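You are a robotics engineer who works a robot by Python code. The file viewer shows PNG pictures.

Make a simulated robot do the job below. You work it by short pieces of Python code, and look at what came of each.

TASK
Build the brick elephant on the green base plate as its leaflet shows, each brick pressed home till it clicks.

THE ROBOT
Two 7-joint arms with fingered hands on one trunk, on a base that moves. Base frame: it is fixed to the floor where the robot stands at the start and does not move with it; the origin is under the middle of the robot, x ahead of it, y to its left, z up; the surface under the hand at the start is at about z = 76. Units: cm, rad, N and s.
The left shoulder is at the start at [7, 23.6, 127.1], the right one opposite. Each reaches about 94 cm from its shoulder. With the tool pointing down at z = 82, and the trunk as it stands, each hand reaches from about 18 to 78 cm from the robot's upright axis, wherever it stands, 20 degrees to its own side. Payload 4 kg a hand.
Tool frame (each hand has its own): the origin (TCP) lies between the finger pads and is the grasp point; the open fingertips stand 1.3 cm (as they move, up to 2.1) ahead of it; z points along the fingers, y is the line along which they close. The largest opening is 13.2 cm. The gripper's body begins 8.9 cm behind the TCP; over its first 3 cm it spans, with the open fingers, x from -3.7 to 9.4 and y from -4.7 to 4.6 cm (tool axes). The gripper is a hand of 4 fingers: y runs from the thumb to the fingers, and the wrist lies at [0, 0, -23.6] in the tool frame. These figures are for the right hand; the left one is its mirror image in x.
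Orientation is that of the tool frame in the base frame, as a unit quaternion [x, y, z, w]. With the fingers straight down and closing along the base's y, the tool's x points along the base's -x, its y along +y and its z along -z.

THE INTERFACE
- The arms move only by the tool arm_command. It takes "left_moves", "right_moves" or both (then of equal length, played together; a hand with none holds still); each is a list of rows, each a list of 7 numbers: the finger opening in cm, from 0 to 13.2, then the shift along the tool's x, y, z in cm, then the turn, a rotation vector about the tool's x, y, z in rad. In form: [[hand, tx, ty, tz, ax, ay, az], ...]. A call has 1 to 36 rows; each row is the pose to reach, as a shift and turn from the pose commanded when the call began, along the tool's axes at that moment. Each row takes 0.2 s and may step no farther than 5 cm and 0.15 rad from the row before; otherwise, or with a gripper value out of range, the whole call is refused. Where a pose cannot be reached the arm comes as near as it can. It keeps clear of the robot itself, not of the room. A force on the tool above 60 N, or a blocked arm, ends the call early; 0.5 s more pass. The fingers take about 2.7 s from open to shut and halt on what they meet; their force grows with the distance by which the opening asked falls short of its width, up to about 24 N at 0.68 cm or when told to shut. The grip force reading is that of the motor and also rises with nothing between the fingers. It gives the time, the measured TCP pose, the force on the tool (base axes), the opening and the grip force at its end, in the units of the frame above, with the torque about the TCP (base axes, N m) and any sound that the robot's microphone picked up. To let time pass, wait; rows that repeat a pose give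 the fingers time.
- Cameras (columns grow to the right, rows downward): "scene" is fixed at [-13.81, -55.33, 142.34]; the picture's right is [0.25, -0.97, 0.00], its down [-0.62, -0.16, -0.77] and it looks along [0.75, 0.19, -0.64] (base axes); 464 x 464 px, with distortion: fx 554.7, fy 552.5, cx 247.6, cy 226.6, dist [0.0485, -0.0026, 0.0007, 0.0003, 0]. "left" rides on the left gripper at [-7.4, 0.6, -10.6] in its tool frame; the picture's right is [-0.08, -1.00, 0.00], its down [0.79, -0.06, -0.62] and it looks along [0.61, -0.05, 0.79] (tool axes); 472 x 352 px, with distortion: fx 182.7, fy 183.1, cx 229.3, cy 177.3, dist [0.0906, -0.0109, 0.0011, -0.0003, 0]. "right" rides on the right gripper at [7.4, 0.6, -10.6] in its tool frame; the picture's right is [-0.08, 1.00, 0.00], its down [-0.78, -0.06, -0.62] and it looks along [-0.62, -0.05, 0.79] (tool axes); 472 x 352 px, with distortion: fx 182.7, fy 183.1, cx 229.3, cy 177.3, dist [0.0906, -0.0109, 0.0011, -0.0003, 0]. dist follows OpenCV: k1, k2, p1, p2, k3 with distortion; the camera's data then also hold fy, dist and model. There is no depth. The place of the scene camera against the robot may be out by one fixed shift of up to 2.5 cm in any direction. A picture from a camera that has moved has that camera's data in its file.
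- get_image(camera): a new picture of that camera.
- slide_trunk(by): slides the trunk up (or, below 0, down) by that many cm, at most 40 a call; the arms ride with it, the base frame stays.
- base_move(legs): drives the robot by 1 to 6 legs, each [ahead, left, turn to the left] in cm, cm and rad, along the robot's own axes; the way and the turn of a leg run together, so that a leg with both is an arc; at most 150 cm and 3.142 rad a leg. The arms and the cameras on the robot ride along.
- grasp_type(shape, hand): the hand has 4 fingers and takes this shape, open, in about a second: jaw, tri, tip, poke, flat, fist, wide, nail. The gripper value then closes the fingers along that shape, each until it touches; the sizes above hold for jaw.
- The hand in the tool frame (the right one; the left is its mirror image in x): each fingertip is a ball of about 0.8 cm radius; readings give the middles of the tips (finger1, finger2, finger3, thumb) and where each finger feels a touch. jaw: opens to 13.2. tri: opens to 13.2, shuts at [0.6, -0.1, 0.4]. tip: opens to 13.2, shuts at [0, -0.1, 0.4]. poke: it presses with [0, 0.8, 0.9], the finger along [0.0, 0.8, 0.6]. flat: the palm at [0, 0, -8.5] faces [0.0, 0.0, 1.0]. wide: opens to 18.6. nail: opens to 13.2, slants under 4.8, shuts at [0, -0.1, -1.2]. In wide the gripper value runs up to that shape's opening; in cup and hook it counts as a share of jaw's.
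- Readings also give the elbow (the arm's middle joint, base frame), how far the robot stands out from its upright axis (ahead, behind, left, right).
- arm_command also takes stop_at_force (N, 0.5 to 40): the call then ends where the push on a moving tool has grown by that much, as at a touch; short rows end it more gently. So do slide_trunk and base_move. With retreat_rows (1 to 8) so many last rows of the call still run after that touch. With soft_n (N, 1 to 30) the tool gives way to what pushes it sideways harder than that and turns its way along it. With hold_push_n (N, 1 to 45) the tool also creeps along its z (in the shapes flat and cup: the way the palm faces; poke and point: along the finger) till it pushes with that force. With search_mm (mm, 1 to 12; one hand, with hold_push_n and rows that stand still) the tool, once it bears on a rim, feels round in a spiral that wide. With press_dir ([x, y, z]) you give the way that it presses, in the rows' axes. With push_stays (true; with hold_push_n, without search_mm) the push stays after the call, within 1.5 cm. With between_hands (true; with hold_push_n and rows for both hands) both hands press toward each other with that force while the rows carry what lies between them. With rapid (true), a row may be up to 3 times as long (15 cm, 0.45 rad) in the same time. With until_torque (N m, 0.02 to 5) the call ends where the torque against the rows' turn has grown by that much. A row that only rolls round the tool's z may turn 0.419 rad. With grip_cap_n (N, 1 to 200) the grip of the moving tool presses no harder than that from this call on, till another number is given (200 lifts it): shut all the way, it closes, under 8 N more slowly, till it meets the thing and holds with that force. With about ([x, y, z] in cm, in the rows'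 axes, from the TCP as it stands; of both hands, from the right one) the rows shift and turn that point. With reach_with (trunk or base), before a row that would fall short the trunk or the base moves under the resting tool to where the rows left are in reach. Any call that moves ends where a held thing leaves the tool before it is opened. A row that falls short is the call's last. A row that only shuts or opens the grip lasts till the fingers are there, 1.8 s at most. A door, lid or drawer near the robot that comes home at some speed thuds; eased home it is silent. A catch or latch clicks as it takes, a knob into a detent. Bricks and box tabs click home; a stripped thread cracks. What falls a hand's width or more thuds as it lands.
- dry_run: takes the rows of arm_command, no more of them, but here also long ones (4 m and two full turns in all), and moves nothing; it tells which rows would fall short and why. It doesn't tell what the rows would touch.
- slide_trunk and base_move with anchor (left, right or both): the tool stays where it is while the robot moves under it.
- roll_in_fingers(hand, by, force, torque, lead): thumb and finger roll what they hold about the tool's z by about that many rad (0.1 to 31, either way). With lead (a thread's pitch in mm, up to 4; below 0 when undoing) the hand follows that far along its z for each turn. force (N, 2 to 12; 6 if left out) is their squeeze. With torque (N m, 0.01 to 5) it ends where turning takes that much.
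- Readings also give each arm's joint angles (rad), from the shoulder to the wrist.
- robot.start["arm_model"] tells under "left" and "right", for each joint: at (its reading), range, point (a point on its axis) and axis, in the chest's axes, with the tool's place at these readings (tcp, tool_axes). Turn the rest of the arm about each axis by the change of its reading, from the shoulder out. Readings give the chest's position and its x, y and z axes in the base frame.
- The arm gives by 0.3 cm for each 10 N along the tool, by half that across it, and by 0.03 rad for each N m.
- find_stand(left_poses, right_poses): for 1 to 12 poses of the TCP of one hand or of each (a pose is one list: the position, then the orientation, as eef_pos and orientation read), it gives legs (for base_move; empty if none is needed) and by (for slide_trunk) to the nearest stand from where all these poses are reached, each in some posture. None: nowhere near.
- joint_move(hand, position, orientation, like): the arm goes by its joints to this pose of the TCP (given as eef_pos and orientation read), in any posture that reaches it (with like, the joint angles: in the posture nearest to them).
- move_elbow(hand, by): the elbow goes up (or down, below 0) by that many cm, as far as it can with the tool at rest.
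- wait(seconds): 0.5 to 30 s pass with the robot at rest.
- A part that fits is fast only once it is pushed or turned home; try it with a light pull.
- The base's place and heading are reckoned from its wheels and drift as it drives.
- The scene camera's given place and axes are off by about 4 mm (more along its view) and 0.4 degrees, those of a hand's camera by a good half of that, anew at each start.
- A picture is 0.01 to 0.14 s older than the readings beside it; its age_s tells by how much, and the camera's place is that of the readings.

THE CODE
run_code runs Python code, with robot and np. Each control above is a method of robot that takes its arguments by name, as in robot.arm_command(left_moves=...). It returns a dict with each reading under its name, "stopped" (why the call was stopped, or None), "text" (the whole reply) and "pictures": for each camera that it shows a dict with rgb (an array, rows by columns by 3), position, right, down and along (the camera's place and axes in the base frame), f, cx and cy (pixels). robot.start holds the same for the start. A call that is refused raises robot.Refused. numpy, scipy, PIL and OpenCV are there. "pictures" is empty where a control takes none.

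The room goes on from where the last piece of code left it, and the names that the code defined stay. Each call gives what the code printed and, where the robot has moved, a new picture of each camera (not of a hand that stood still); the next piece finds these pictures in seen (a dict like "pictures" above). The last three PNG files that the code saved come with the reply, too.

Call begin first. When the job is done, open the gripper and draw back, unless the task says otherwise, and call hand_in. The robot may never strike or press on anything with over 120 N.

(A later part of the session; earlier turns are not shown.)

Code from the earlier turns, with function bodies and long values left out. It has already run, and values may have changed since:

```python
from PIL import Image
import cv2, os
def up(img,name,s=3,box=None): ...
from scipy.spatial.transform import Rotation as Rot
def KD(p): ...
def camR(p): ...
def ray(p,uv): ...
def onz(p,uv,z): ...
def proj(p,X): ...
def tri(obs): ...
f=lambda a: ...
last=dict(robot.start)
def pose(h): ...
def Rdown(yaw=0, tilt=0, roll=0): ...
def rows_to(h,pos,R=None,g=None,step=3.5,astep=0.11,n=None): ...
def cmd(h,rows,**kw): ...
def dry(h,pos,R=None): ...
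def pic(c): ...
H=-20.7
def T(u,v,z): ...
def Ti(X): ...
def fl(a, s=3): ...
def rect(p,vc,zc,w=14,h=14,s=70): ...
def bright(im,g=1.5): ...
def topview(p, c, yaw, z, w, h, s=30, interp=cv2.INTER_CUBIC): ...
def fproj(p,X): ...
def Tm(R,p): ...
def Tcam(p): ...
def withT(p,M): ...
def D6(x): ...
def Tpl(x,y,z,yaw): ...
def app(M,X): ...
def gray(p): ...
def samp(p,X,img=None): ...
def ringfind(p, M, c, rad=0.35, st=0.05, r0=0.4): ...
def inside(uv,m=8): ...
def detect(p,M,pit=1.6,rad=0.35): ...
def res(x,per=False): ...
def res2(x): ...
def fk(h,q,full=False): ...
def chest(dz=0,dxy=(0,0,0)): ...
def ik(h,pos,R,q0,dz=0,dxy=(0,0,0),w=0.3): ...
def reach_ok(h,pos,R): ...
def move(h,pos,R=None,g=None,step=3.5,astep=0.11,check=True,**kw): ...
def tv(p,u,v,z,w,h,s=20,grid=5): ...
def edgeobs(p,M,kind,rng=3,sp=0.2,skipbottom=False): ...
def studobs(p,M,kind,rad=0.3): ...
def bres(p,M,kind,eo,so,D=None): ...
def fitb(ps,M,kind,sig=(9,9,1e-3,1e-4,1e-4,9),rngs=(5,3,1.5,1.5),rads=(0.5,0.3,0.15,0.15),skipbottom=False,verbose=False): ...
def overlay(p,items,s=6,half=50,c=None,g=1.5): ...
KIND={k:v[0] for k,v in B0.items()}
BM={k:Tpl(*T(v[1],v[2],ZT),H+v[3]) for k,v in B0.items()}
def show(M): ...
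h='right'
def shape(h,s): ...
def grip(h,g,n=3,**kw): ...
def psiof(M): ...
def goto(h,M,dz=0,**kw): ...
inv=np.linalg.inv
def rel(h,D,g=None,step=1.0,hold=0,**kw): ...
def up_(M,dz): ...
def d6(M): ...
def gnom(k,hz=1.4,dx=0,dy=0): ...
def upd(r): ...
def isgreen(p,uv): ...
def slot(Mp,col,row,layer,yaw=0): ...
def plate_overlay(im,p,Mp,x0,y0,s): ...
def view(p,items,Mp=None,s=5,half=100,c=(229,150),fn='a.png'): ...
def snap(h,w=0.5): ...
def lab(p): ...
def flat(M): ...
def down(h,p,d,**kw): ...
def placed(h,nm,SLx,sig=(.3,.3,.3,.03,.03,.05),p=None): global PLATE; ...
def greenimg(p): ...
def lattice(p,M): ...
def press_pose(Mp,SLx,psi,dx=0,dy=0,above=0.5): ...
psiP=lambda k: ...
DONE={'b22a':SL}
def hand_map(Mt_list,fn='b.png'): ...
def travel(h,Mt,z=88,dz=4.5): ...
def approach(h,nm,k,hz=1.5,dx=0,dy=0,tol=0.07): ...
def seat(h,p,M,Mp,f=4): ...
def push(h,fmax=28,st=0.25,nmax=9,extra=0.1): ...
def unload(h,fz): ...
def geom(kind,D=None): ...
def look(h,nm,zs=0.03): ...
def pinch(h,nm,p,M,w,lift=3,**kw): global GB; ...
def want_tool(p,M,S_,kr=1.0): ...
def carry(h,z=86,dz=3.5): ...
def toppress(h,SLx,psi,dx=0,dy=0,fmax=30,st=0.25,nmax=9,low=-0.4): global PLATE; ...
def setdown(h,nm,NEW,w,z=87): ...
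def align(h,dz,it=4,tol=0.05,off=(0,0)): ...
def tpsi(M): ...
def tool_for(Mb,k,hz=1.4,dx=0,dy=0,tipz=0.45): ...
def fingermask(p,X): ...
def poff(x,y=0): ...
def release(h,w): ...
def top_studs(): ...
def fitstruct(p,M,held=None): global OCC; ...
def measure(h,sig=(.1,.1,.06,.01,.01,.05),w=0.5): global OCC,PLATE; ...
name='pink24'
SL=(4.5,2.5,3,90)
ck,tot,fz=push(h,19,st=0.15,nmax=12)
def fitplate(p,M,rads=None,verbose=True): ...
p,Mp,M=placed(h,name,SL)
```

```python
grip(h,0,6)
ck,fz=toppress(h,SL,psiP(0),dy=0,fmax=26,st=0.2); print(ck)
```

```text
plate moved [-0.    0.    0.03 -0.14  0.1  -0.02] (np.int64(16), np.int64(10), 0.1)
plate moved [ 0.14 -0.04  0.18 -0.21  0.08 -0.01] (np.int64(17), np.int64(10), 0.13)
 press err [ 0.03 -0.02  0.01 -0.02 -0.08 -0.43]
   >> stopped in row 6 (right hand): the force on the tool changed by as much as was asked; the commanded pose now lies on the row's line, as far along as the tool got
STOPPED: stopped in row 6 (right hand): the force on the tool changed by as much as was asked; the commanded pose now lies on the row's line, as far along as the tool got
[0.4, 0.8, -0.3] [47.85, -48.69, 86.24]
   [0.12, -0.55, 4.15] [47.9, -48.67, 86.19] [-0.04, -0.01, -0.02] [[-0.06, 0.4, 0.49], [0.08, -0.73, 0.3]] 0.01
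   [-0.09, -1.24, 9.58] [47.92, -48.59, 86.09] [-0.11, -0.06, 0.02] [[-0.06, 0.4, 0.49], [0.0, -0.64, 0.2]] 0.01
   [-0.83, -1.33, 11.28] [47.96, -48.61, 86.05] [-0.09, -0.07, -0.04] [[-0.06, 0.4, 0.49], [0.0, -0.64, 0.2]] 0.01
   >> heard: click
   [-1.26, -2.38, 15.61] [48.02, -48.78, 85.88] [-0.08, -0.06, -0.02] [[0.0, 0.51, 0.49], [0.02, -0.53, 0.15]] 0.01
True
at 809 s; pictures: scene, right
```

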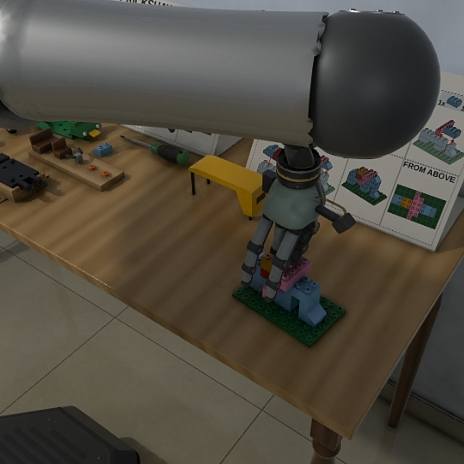

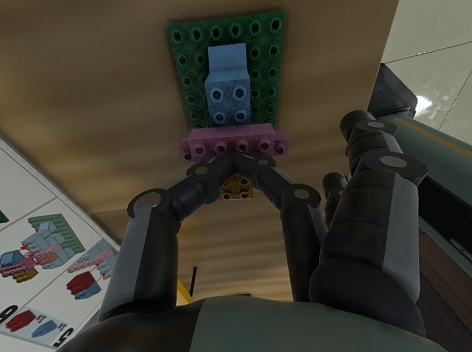

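```python
rel(h,D6([0,0,-4,0,0,0])); grip(h,5.2,3)
move(h,T(60,-22,92),Rdown(H+60))
name='slC'
r=move('left',T(72,32,100),Rdown(H-60))
grip('left',5.0,4)
MtL=tool_for(BM[name],0,1.5,dx=-0.4); print(tpsi(MtL),Ti(MtL[:3,3]))
goto('left',MtL,12); print(last['left_joint angles'])
goto('left',MtL,7)
p,M=look('left',name)
view(p,[(M,KIND[name])],s=4,half=150,c=(230,160))
```

```text
-96.54622442664513 [77.46 29.38 78.1 ]
Traceback (most recent call last):
  File "code90", line 8, in <module>
    goto('left',MtL,12); print(last['left_joint angles'])
    ~~~~^^^^^^^^^^^^^^^
  File "code24", line 11, in goto
    def goto(h,M,dz=0,**kw): return move(h,M[:3,3]+[0,0,dz],Rot.from_matrix(M[:3,:3]),**kw)
                                    ~~~~^^^^^^^^^^^^^^^^^^^^^^^^^^^^^^^^^^^^^^^^^^^^^^^^^^^
  File "code18", line 9, in move
    if not ok: raise RuntimeError(t)
               ^^^^^^^^^^^^^^^^^^^^^
RuntimeError: left hand would fall short: row 5, 6, 7, 8, 9, 10, 11, 12 (row 5: joint 3, 7 at its end (1 is at the shoulder); short by 1.1 cm and 0.052 rad; another posture of the arm reaches the last pose; with reach_with the robot looks for a place from which the rows are in reach)
at 819 s; pictures: scene, right, left
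```

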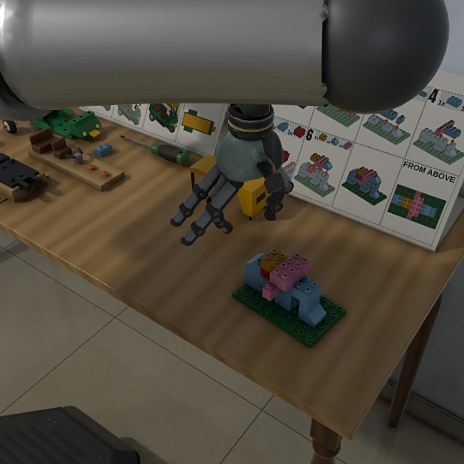

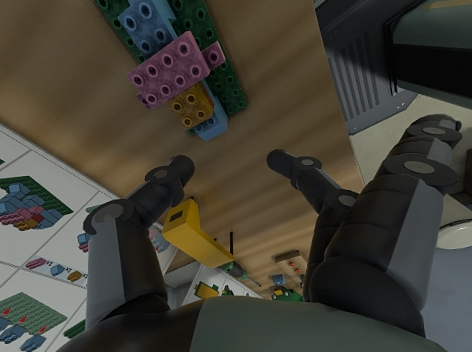

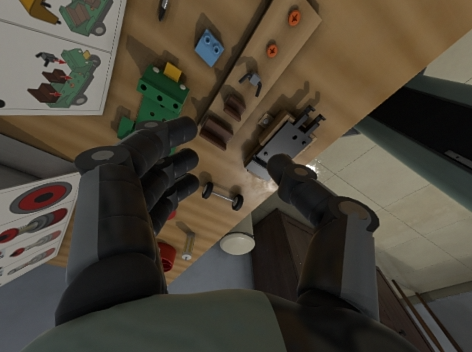

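```python
q0=np.array(last['left_joint angles']); print(q0)
q1=q0.copy(); q1[6]=2.7
for dz in (0,7,12,22):
    print(dz,ik('left',MtL[:3,3]+[0,0,dz],Rot.from_matrix(MtL[:3,:3]),q1))
p=snap('left'); M,inf=fitb([p],BM[name],KIND[name],sig=(9,9,0.03,1e-4,1e-4,9),verbose=True); print(show(M),show(BM[name]))
Image.fromarray(tv(p,76,31,77.4,30,30,30)).save('b.png')
```

```text
[ 2.22  0.6  -2.27  1.98 -1.09  0.36 -2.9 ]
0 (array([ 1.51,  0.47, -1.99,  1.46, -1.12, -0.01,  2.45]), np.float64(0.001317373938986059), np.float64(0.35101847652678564))
7 (array([ 1.7 ,  0.49, -2.07,  1.58, -1.13,  0.11,  2.55]), np.float64(0.0013634062790131797), np.float64(0.33175674023476254))
12 (array([ 1.84,  0.49, -2.11,  1.65, -1.15,  0.2 ,  2.6 ]), np.float64(0.0013956161370414946), np.float64(0.3208121507631456))
22 (array([ 2.09,  0.47, -2.17,  1.7 , -1.17,  0.41,  2.63]), np.float64(0.0016051971915441777), np.float64(0.3000571929024014))
[(26, 2)] 0.03
[77.45 29.99 76.15 82.69 -0.   -0.  ] [77.51 29.78 76.15 83.45 -0.   -0.  ]
at 819 s; pictures: scene, b.png
```

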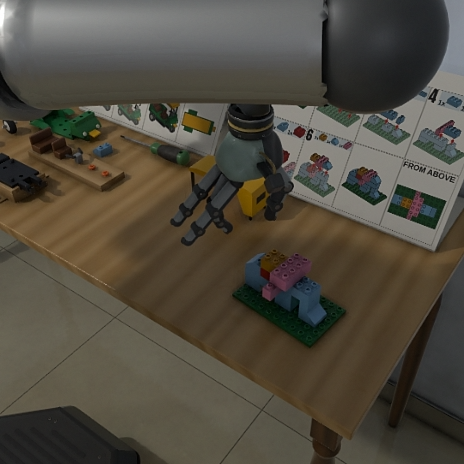

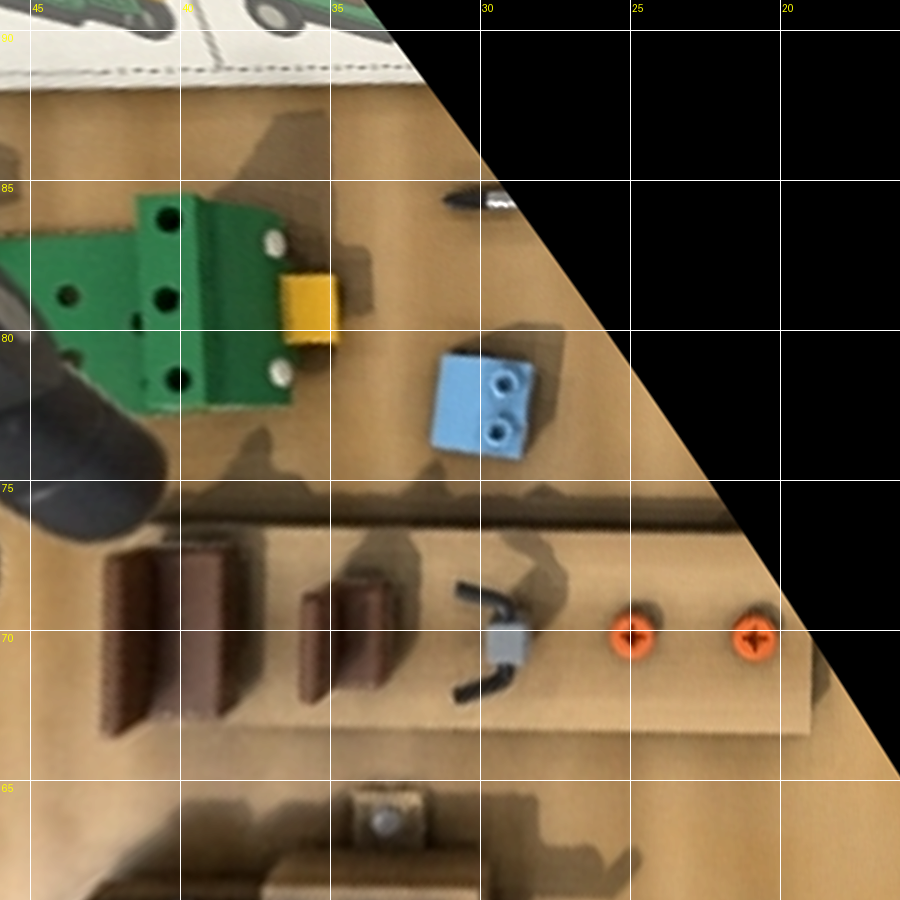

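```python
LV=[p]
for ps,tg in [(0,(68,30,96)),(60,(70,26,94)),(140,(74,28,92)),(200,(76,28,92))]:
    move('left',T(*tg),Rdown(H+ps))
    if ps>0: LV.append(snap('left'))
goto('left',MtL,10); LV.append(snap('left')); print(last['left_joint angles'])
for q in LV:
    M0=BM[name].copy();M0[2,3]=75.9
    try:
        M,inf=fitb([q],M0,KIND[name],sig=(9,9,0.003,1e-4,1e-4,9)); print(show(M),inf['n'],inf['med'])
    except Exception as e: print(e)
ims=[]
for q in LV:
    c=fproj(q,T(71,29.5,79))[0]; x0_,y0_=int(c[0]-50),int(c[1]-50); print(x0_,y0_)
    ims.append(np.array(Image.fromarray(bright(q['rgb'])).crop((x0_,y0_,x0_+100,y0_+100)).resize((500,500),Image.BICUBIC)))
Image.fromarray(np.vstack([np.hstack(ims[:3]),np.hstack(ims[3:]+ims[:1])])).save('a.png')
```

```text
[1.688, 0.534, -1.941, 1.627, -1.258, 0.08, 2.546]
[77.48 30.02 75.9  82.36 -0.   -0.  ] [(27, 2)] 0.048274880548760606
[77.72 30.02 75.9  82.51 -0.   -0.  ] [(54, 2)] 0.155852712424653
[77.8  30.26 75.9  82.27 -0.   -0.  ] [(55, 2)] 0.09331832597932763
[77.52 30.12 75.9  82.56 -0.   -0.  ] [(107, 2)] 0.1424252273731451
[77.53 30.07 75.9  82.48 -0.   -0.  ] [(66, 2)] 0.08948472200701107
196 27
175 20
172 26
211 18
239 66
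at 834 s; pictures: scene, left, a.png
```

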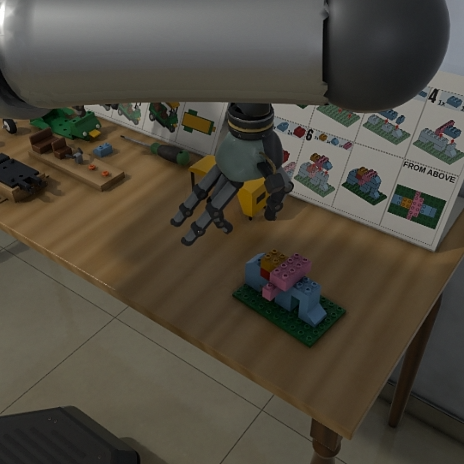

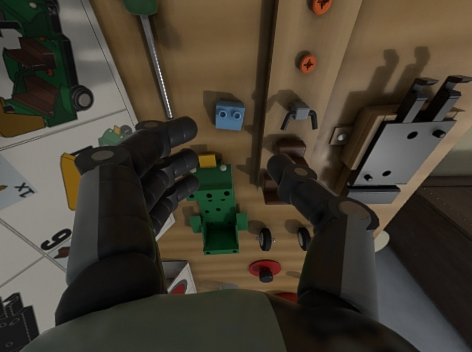

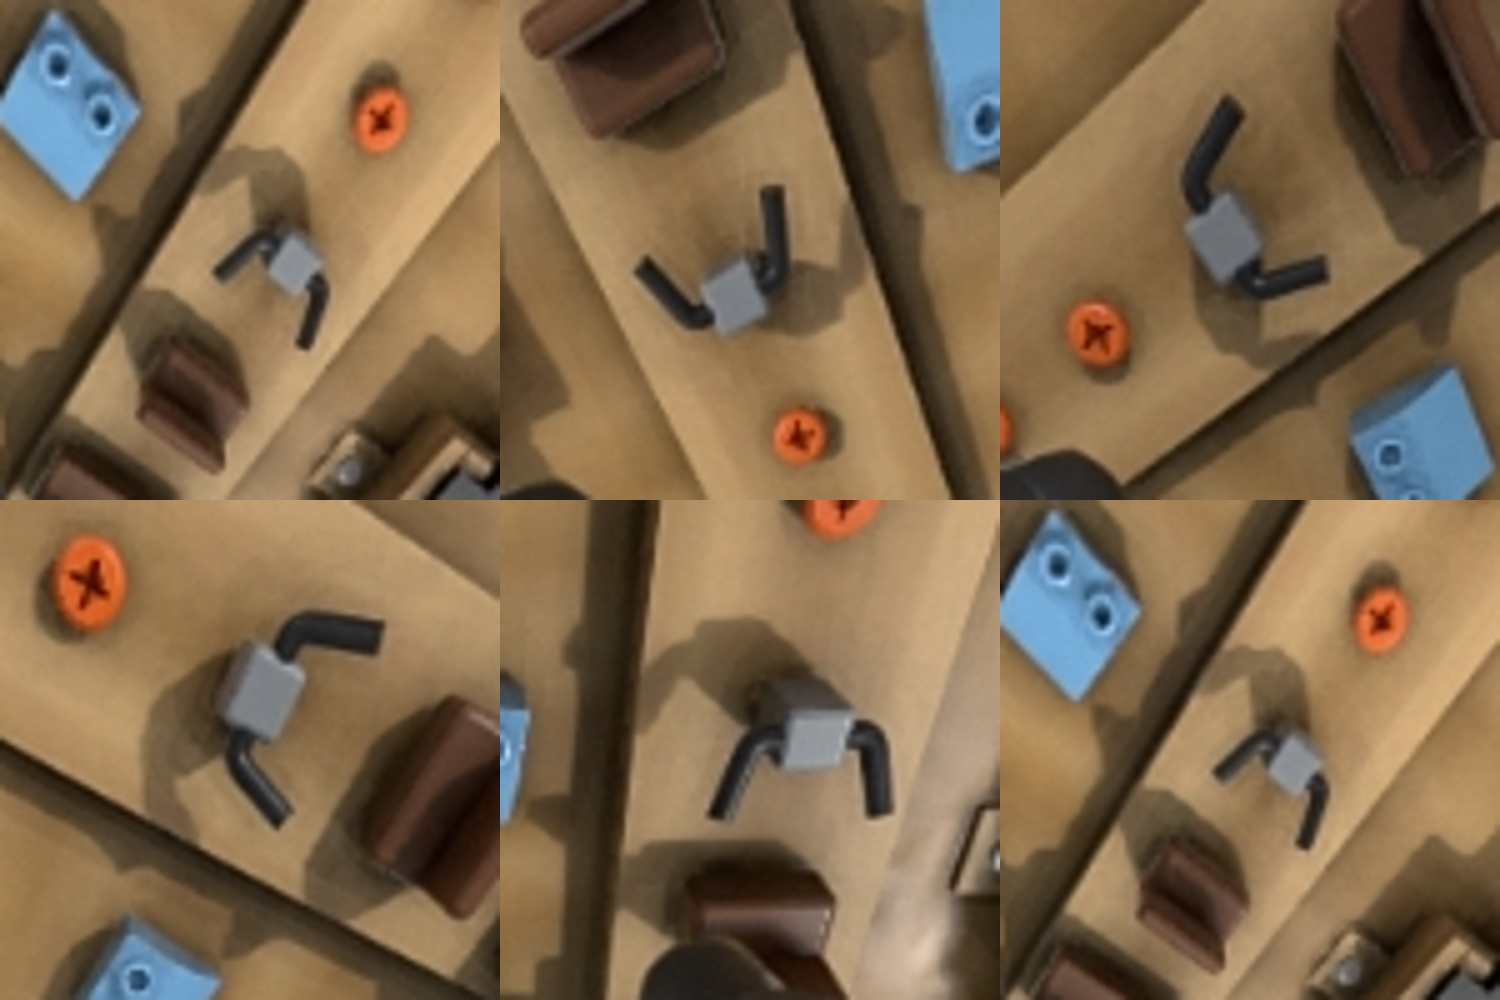

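```python
org=[(196,27),(175,20),(172,26),(211,18),(239,66)]
def cp(i,x,y): return (LV[i],(org[i][0]+(x-500*(i%3)+.5)/5-.5,org[i][1]+(y-500*(i//3)+.5)/5-.5))
print('grip end',Ti(tri([cp(0,219,277),cp(1,772,186),cp(2,1326,268),cp(3,286,822),cp(4,719,817)])))
print('elbow',Ti(tri([cp(0,260,240),cp(1,778,275),cp(2,1262,289),cp(3,236,762),cp(4,755,742)])))
print('screw',Ti(tri([cp(0,381,120),cp(1,800,437),cp(2,1097,334),cp(3,90,583)])))
for z in (77.2,77.5,77.8): print(z,[Ti(onz(*cp(*a),z))[0][:2] for a in [(4,640,700),(1,850,200),(0,170,230),(3,150,820)]])
q=LV[-1]
for nm,a,xs in [('thumb distal',(303,172),(-0.9,)),('thumb middle',(353,209),(-1.1,))]:
    Ii=inv(q['tool']); o=app(Ii,q['position']); d=Ii[:3,:3]@ray(q,a)[0]
    print(nm,[np.round(o+d*(x-o[0])/d[0],2).tolist() for x in xs])
print(q['tips']); up(bright(q['rgb']),'a.png',5,(200,80,420,280))
```

```text
grip end [71.85 30.55 79.85]
elbow [71.34 29.06 79.7 ]
screw [70.08 25.06 78.24]
77.2 [array([73.23, 28.8 ]), array([73.5 , 29.23]), array([73.33, 30.61]), array([73.35, 28.21])]
77.5 [array([73.28, 28.7 ]), array([73.5 , 29.27]), array([73.36, 30.57]), array([73.31, 28.17])]
77.8 [array([73.34, 28.61]), array([73.5, 29.3]), array([73.38, 30.53]), array([73.26, 28.13])]
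thumb distal [[-0.9, -4.54, -1.25]]
thumb middle [[-1.1, -5.83, -4.36]]
[[-2.29  3.27  0.46]
 [ 0.02  3.3   0.56]
 [ 2.28  3.27  0.43]
 [ 0.05 -3.47  0.43]]
at 834 s; pictures: a.png
```

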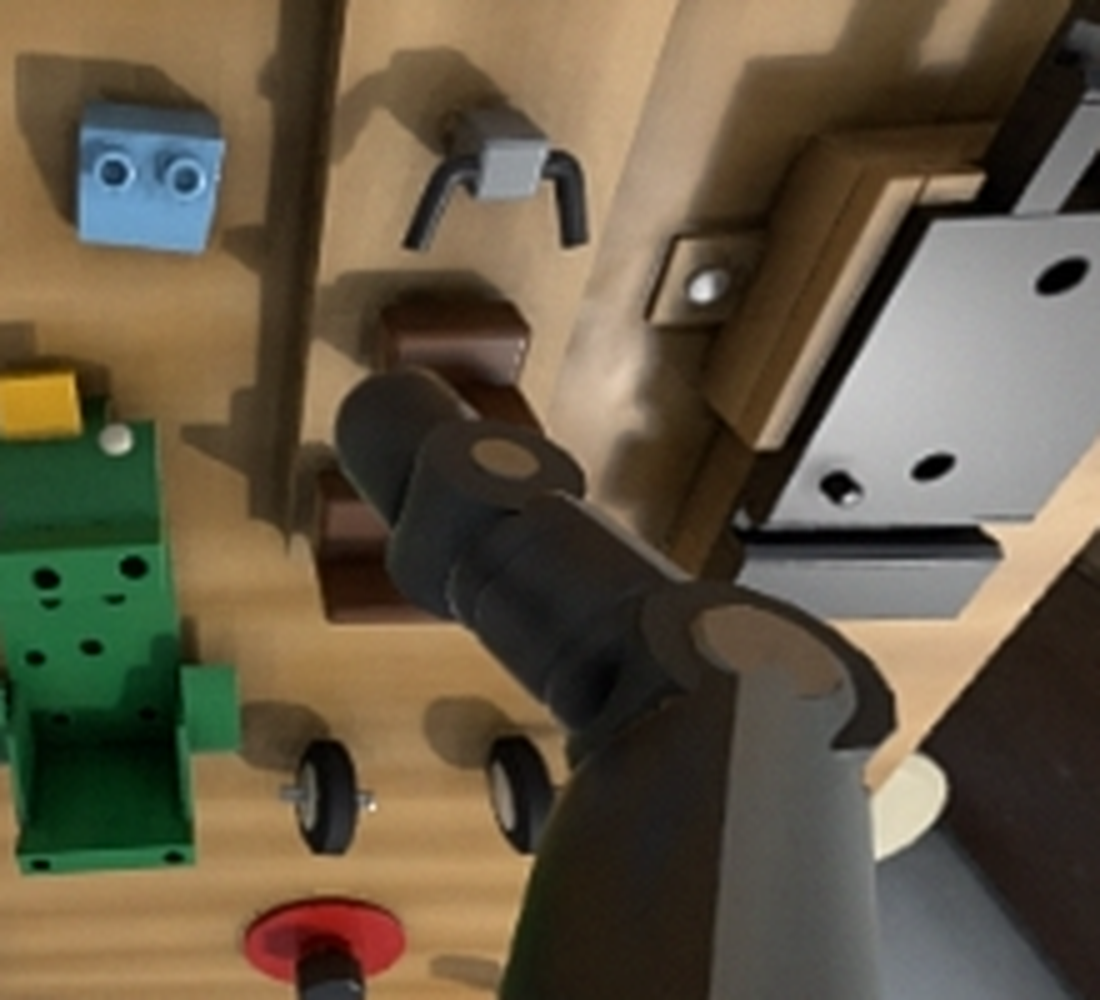

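```python
hl='left'
grip(hl,4.0,3)
tf=lambda M:tool_for(M,0,1.45,dx=-0.8)@D6([0,0.15,0,0,0,0])
p,M=look(hl,name)
rel(hl,inv(p['tool'])@up_(tf(M),3.2),stop_at_force=2)
p,M=look(hl,name); print(d6(inv(p['tool'])@up_(tf(M),3.2)),p['tips'])
rel(hl,inv(p['tool'])@up_(tf(M),1.9),step=0.3,stop_at_force=2)
p,M=look(hl,name); print(d6(inv(p['tool'])@up_(tf(M),1.9)))
def tipmarks(p,fn='a.png',s=6,half=85,c=(235,160)):
    im=overlay(p,[(M,KIND[name])],s=s,half=half,c=c)
    for t in p['tips']:
        W=app(p['tool'],t); uv=(fproj(p,W)[0]-[c[0]-half,c[1]-half]+.5)*s-.5; dep=(W-p['position'])@p['along']
        cv2.circle(im,tuple(int(x) for x in uv),int(0.8*183/dep*s),(255,0,0),1)
    Image.fromarray(im).save(fn)
tipmarks(p)
```

```text
slC [77.53 30.07 75.9  82.41 -0.   -0.  ] [(77, 2)] 0.07
slC [77.45 29.98 75.91 82.26 -0.   -0.  ] [(79, 2)] 0.08
[-0.01 -0.04  0.03  0.15  0.09  0.3 ] [[-2.26  2.81  0.52]
 [ 0.04  2.79  0.54]
 [ 2.3   2.76  0.54]
 [-0.02 -3.05  0.27]]
slC [77.46 29.97 75.91 82.25 -0.   -0.  ] [(76, 2)] 0.08
[ 0.08 -0.03 -0.    0.14  0.08 -0.28]
at 842 s; pictures: scene, left, a.png
```

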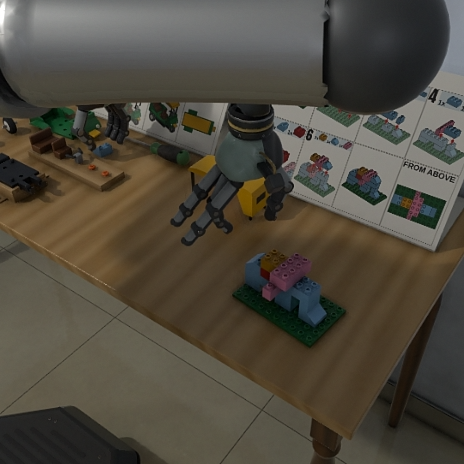

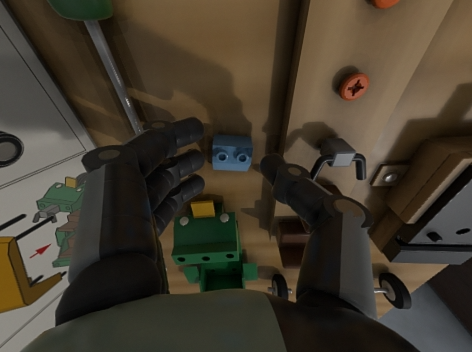

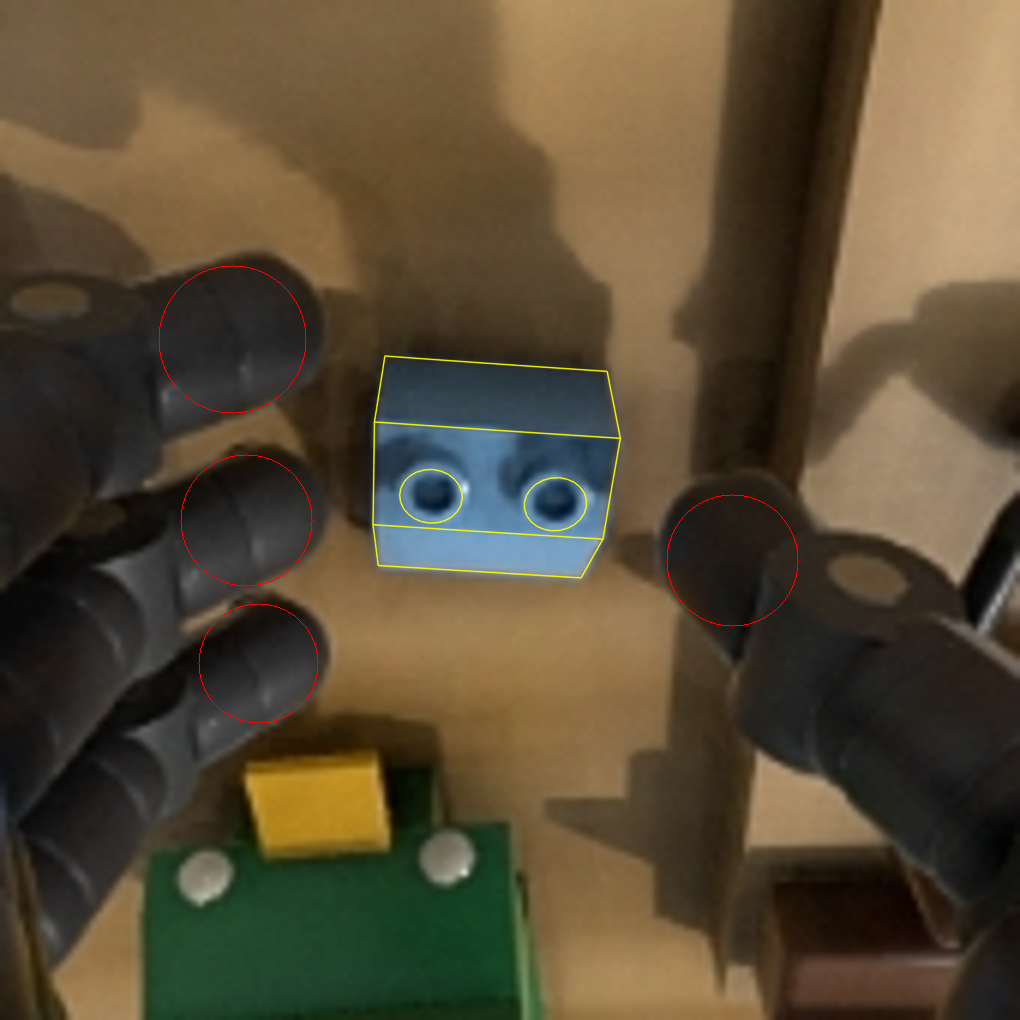

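```python
r=rel(hl,inv(p['tool'])@tf(M),step=0.2,stop_at_force=2); print(r['left_contact_force'],r.get('left_touch'))
p,M=look(hl,name); print(d6(inv(p['tool'])@tf(M)),last['left_mean force']); tipmarks(p,'b.png')
assert not r['stopped']
G0=inv(p['tool'])@M
grip(hl,3.4,2); r=grip(hl,2.5,4); print(r['left_finger_gap'],r['left_gripper_force'],r.get('left_touch'),r['left_fingertips'])
r=rel(hl,D6([0,0,-2,0,0,0]),step=0.4); r=rel(hl,D6([0,0,-5,0,0,0])); print(r.get('left_touch'))
p=snap(hl); M,inf=fitb([p],p['tool']@G0,KIND[name],sig=(.3,.3,.1,.05,.05,.1),verbose=True); GB=inv(p['tool'])@M; print(d6(inv(G0)@GB)); tipmarks(p)
```

```text
[0.4, 0.5, 0.3] None
slC [77.47 29.94 75.91 82.07 -0.   -0.  ] [(76, 2)] 0.08
[-0.12  0.03  0.01 -0.    0.09  0.43] [0.23, 0.28, -0.07]
2.6 6.2 [None, [0.0, 1.83, 0.45], [1.96, 1.71, 0.96], [0.01, -1.3, 0.26]] [[-2.26, 1.49, 0.41], [0.01, 2.44, 0.6], [2.29, 1.9, 0.36], [0.0, -2.15, 0.25]]
[None, [0.03, 1.7, 0.5], None, [0.03, -1.45, 0.45]]
[(56, 2)] 0.09
[-0.16 -0.02 -0.17  2.19  6.91  0.91]
at 851 s; pictures: scene, left, b.png, a.png
```

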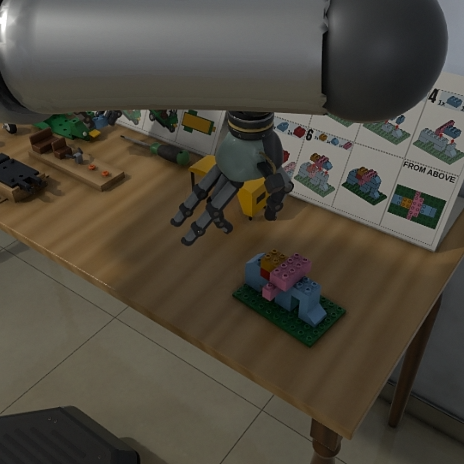

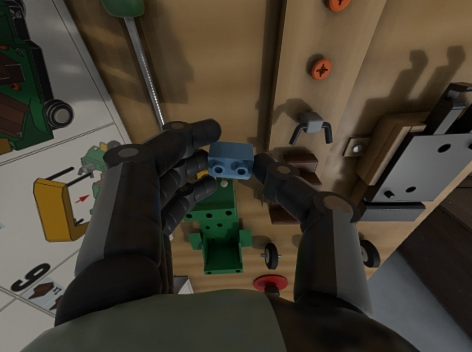

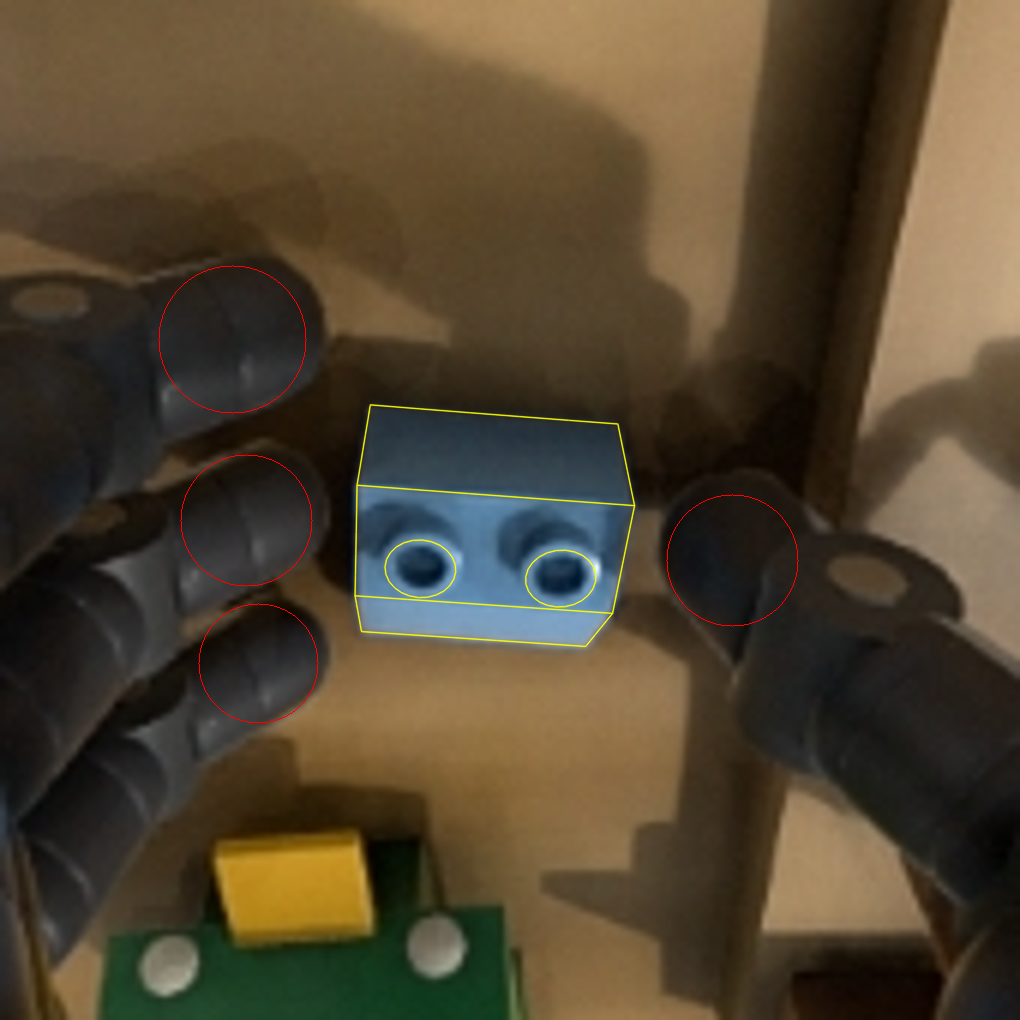

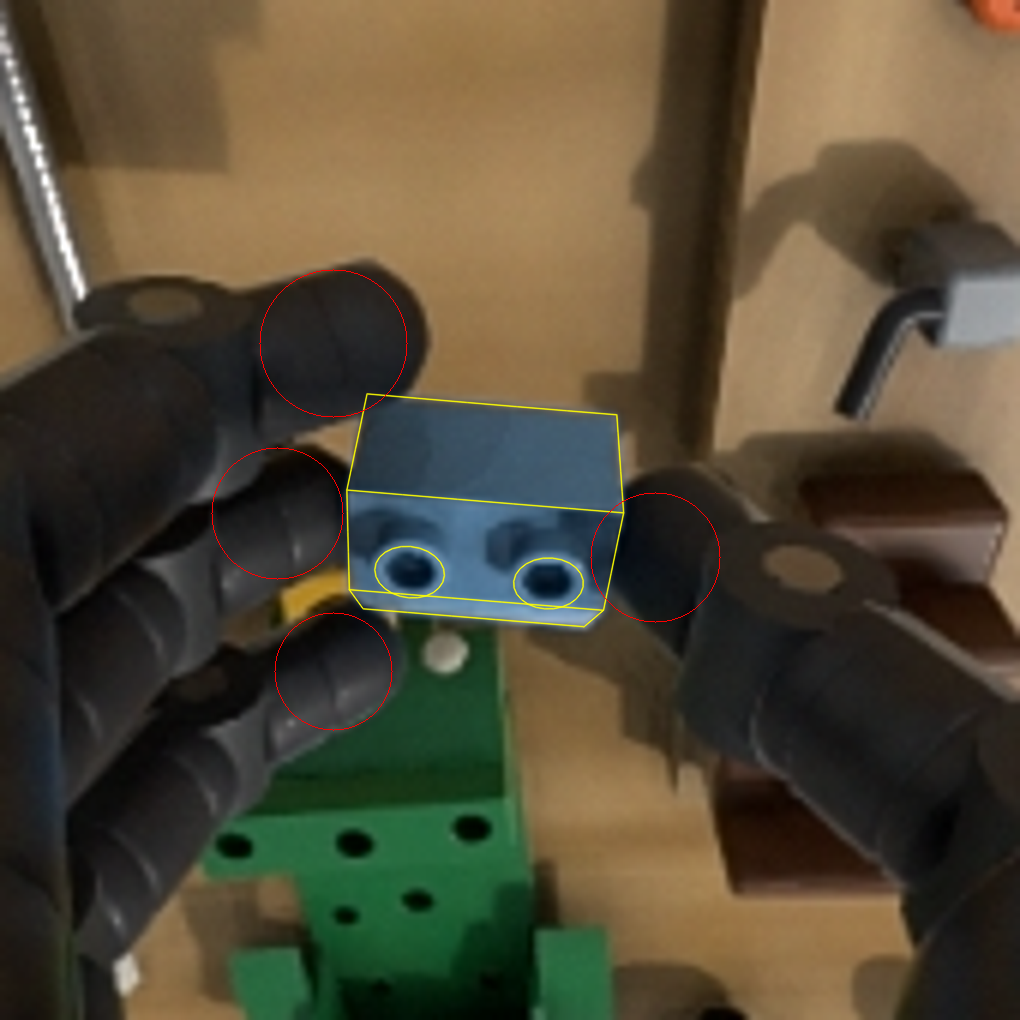

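```python
c=pose(hl)[0]; move(hl,[c[0],c[1],90],step=1.5)
move(hl,T(70,20,90),Rdown(H+170),step=1.5,astep=0.08)
move(hl,T(63,12,90),Rdown(H+80),step=1.5,astep=0.08)
move(hl,T(59,8,86),Rdown(H+0),step=1.5,astep=0.08); print(last.get('left_touch'))
p=snap(hl); M,inf=fitb([p],p['tool']@GB,KIND[name],sig=(.3,.3,.1,.05,.05,.1),verbose=True); print(d6(inv(GB)@inv(p['tool'])@M)); GB=inv(p['tool'])@M
NEW=Tpl(*T(58,8,75.9),H+180); Mt=NEW@inv(GB); print(d6(inv(Tm(Rdown(H),Mt[:3,3]))@Mt))
goto(hl,Mt,1.2,step=1.5)
p=snap(hl); r=down(hl,p,1.7,stop_at_force=2); print(r['left_eef_pos'],Mt[:3,3],r.get('left_touch'))
assert r['stopped']
grip(hl,3.6,3); grip(hl,5,3); p=snap(hl); rel(hl,inv(p['tool'])@up_(p['tool'],5))
BM[name]=NEW; p,M=look(hl,name); tipmarks(p)
```

```text
[None, [0.01, 1.65, 0.5], None, [0.04, -1.55, 0.43]]
[(43, 2)] 0.07
[ 0.05  0.01 -0.06 -1.01 -0.44 -0.21]
[ 0.    0.    0.   -1.19  6.37  0.33]
   >> stopped in row 17 (left hand): the force on the tool changed by as much as was asked; the commanded pose now lies on the row's line, as far along as the tool got
STOPPED: stopped in row 17 (left hand): the force on the tool changed by as much as was asked; the commanded pose now lies on the row's line, as far along as the tool got
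[57.83, -13.35, 77.8] [ 57.85 -13.25  77.96] [None, [0.0, 1.67, 0.47], None, [-0.02, -1.55, 0.34]]
slC [  58.29    7.96   76.09 -179.86   -0.     -0.  ] [(80, 2)] 0.07
at 877 s; pictures: scene, left, a.png
```

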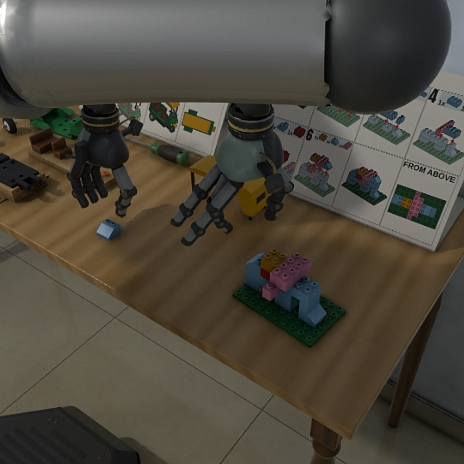

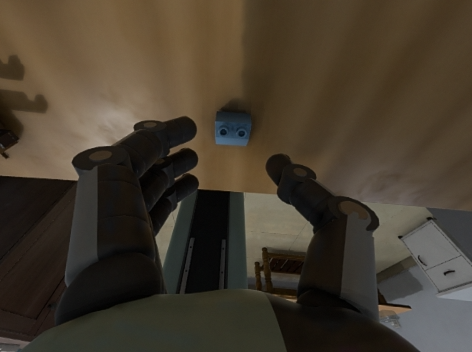

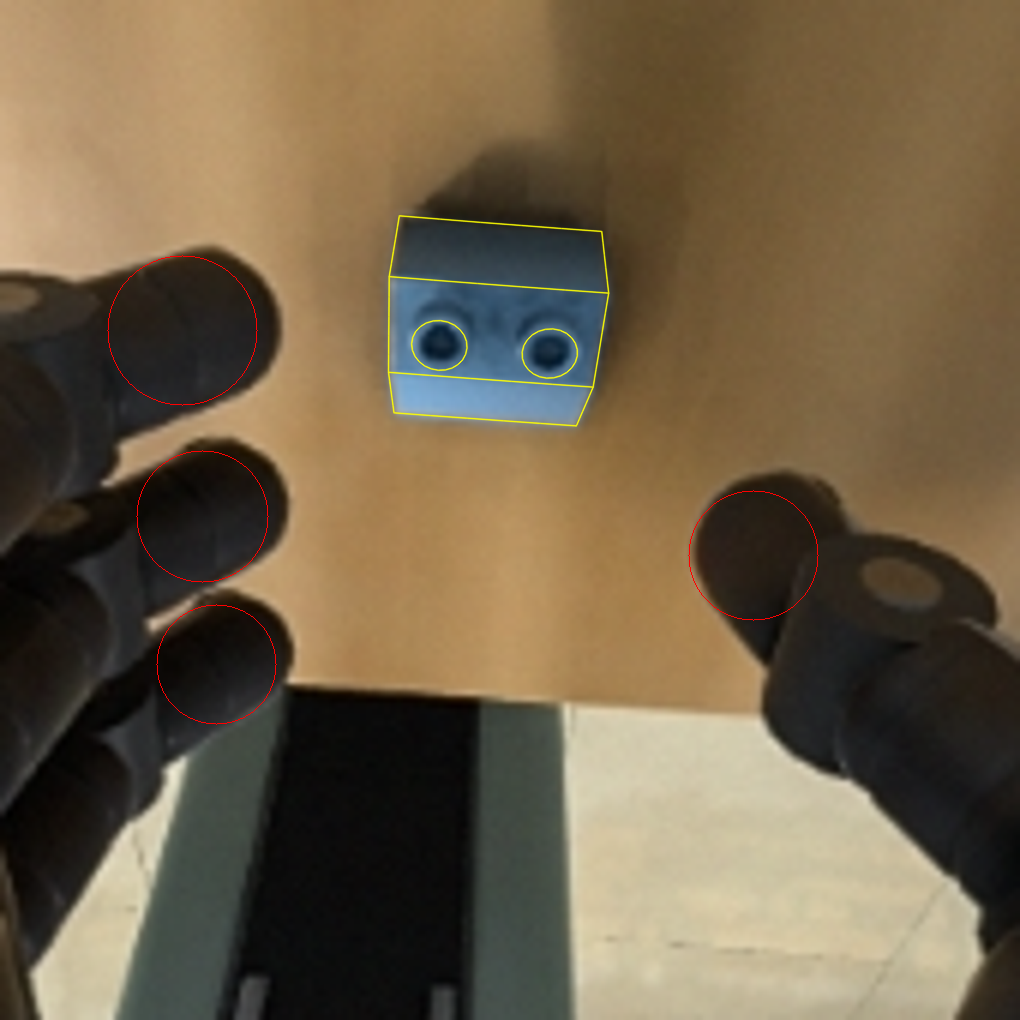

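```python
c=pose(hl)[0]; move(hl,[c[0],c[1],98]); move(hl,T(60,42,106),Rdown(H),g=13.2)
h='right';k=0
travel(h,tool_for(BM[name],k,1.35,dx=0.03),z=90)
p,M=approach(h,name,k,hz=1.35,dx=0.03,tol=0.06)
view(p,[(M,KIND[name])],s=6,half=80,c=(230,150))
```

```text
slC [  58.04    8.11   75.87 -179.78   -0.     -0.  ] [(74, 2)] 0.11
slC [  58.19    8.08   75.97 -179.76   -0.      0.  ] [(70, 2)] 0.09
  err [-0.08  0.01  0.01 -0.03  0.19  0.04] [-0.06, 0.09, -0.17] 
slC [  58.12    8.02   75.95 -179.76   -0.      0.  ] [(70, 2)] 0.09
  err [ 0.02 -0.07 -0.03  0.37 -0.24  0.01] [0.33, -0.09, 0.04]
at 890 s; pictures: scene, right, left, a.png
```

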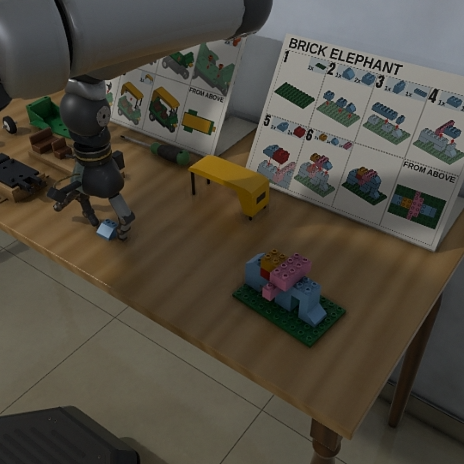

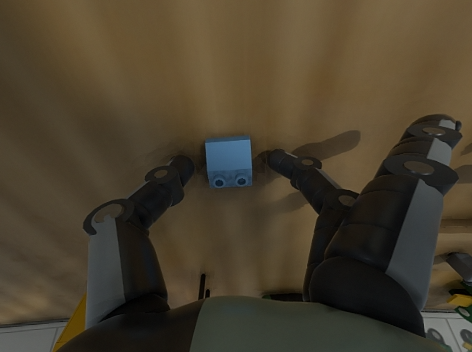

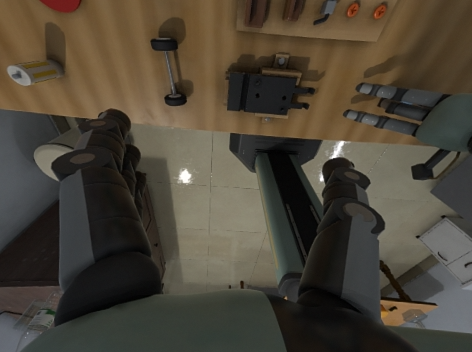

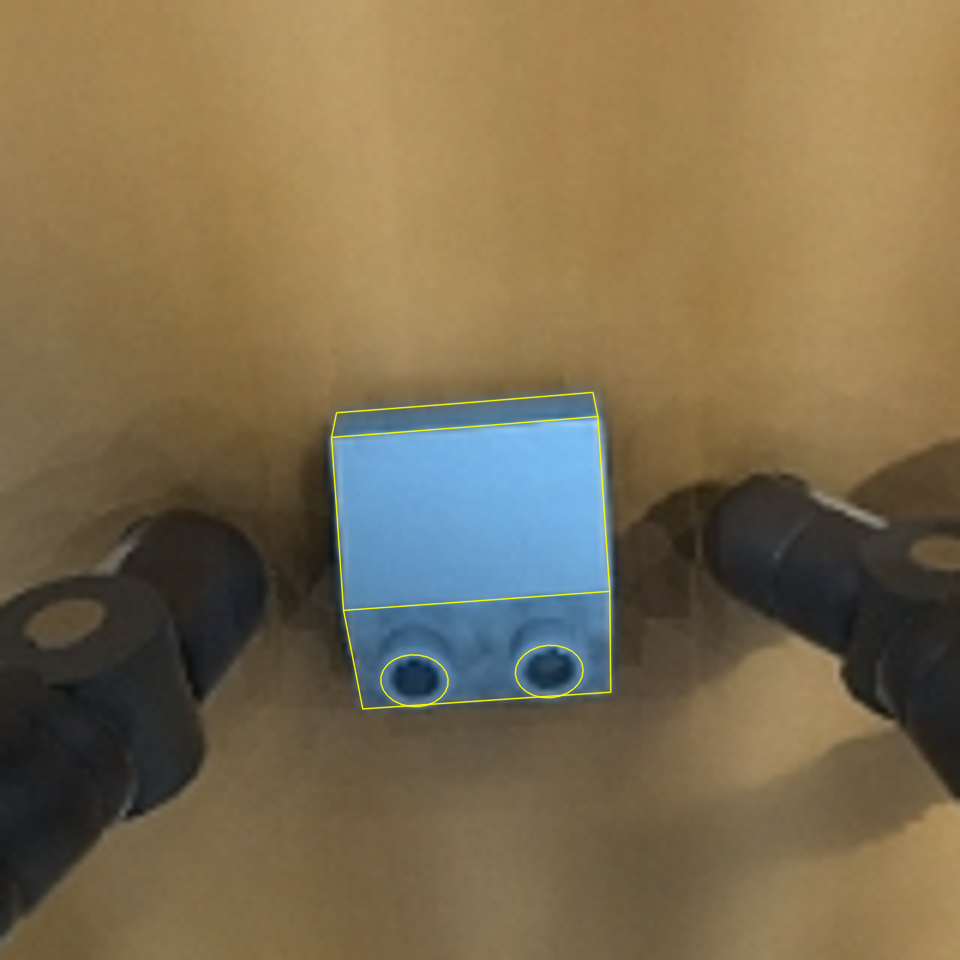

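```python
p,M=pinch(h,name,p,M,3.2)
SL=(6.5,2.5,3,0)
carry(h,z=91,dz=3.8)
p,Mp,M=align(h,2.9,off=poff(0.35),tol=0.1,it=2)
p,Mp,M=align(h,0.85,off=poff(0.35),tol=0.12,it=1)
p,Mp,M=align(h,0.75,off=poff(0.02),tol=0.045,it=6)
p,Mp,M=seat(h,p,M,Mp,f=4)
view(p,[(M,KIND[name])],None,s=5,half=100,c=(230,150))
```

```text
grip 2.62 23.9 [None, [0.0, 1.59, 0.49], None, [0.06, -1.54, 0.33]] [[2.28, 8.53, 0.07], [-0.02, 2.19, 0.52], [-2.36, 8.8, -0.12], [0.04, -2.15, 0.27]] [-0.03, -0.12, 0.0]
[(80, 2)] 0.06
in hand vs before [ 0.02 -0.16  0.17  1.61  0.75 -0.29]
tips in brick frame [[2.29, -8.38, 1.87], [-0.03, -2.07, 1.16], [-2.27, -8.56, 1.88], [0.0, 2.28, 1.26]]
psi 83.11092498858437
 plate [-0.07 -0.07  0.05] (np.int64(19), np.int64(6), 0.09) hand [ 0.03  0.01  0.06  0.21 -1.84  0.06] [(73, 2)] | off [ 0.18  0.17  3.94  2.52 -0.97 -0.02] F [0.24, -0.24, -0.18]
 plate [ 0.03 -0.04  0.1 ] (np.int64(18), np.int64(6), 0.1) hand [ 0.04  0.01  0.07  0.13 -1.56  0.06] [(71, 2)] | off [ 0.35  0.01  2.91 -0.18 -0.42 -0.04] F [0.29, 0.05, 0.0]
 plate [ 0.  0. -0.] (np.int64(18), np.int64(6), 0.07) hand [ 0.04  0.01  0.08  0.28 -1.69  0.02] [(78, 2)] | off [ 0.35  0.02  2.91 -0.05 -0.52 -0.07] F [-0.11, -0.04, 0.15]
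 plate [-0.06  0.04 -0.06] (np.int64(18), np.int64(12), 0.08) hand [ 0.02  0.01  0.07  0.37 -1.04 -0.03] [(76, 2)] | off [ 0.29 -0.03  0.87 -0.01  0.18 -0.13] F [0.26, -0.04, -0.4]
 plate [ 0.    0.   -0.01] (np.int64(18), np.int64(12), 0.11) hand [ 0.02  0.05  0.07 -0.07 -1.07 -0.3 ] [(76, 2)] | off [ 0.29  0.01  0.89 -0.43  0.14 -0.38] F [0.21, -0.11, -0.04]
 plate [0.03 0.08 0.03] (np.int64(18), np.int64(10), 0.06) hand [ 0.04  0.05  0.08 -0.07 -1.34 -0.35] [(77, 2)] | off [ 0.04  0.04  0.75  0.06 -0.69  0.06] F [-0.1, -0.04, -0.08]
 plate [-0.08 -0.11 -0.02] (np.int64(18), np.int64(10), 0.08) hand [ 0.03  0.05  0.08 -0.17 -1.13 -0.41] [(77, 2)] | off [ 0.04  0.02  0.75  0.27 -0.15 -0.02] F [-0.09, 0.11, -0.08]
   >> stopped in row 7 (right hand): the force on the tool changed by as much as was asked; the commanded pose now lies on the row's line, as far along as the tool got
STOPPED: stopped in row 7 (right hand): the force on the tool changed by as much as was asked; the commanded pose now lies on the row's line, as far along as the tool got
[0.2, -0.4, -0.4] [None, [-0.02, 1.51, 0.42], None, [0.07, -1.57, 0.32]]
 plate [ 0.04 -0.08  0.35] (np.int64(18), np.int64(12), 0.03) hand [ 0.02  0.06  0.09 -0.57 -0.4  -0.47] [(76, 2)] | off [ 0.03  0.    0.39 -0.08  0.62 -0.32] F [-0.05, 0.26, 0.13]
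at 909 s; pictures: scene, right, a.png
```

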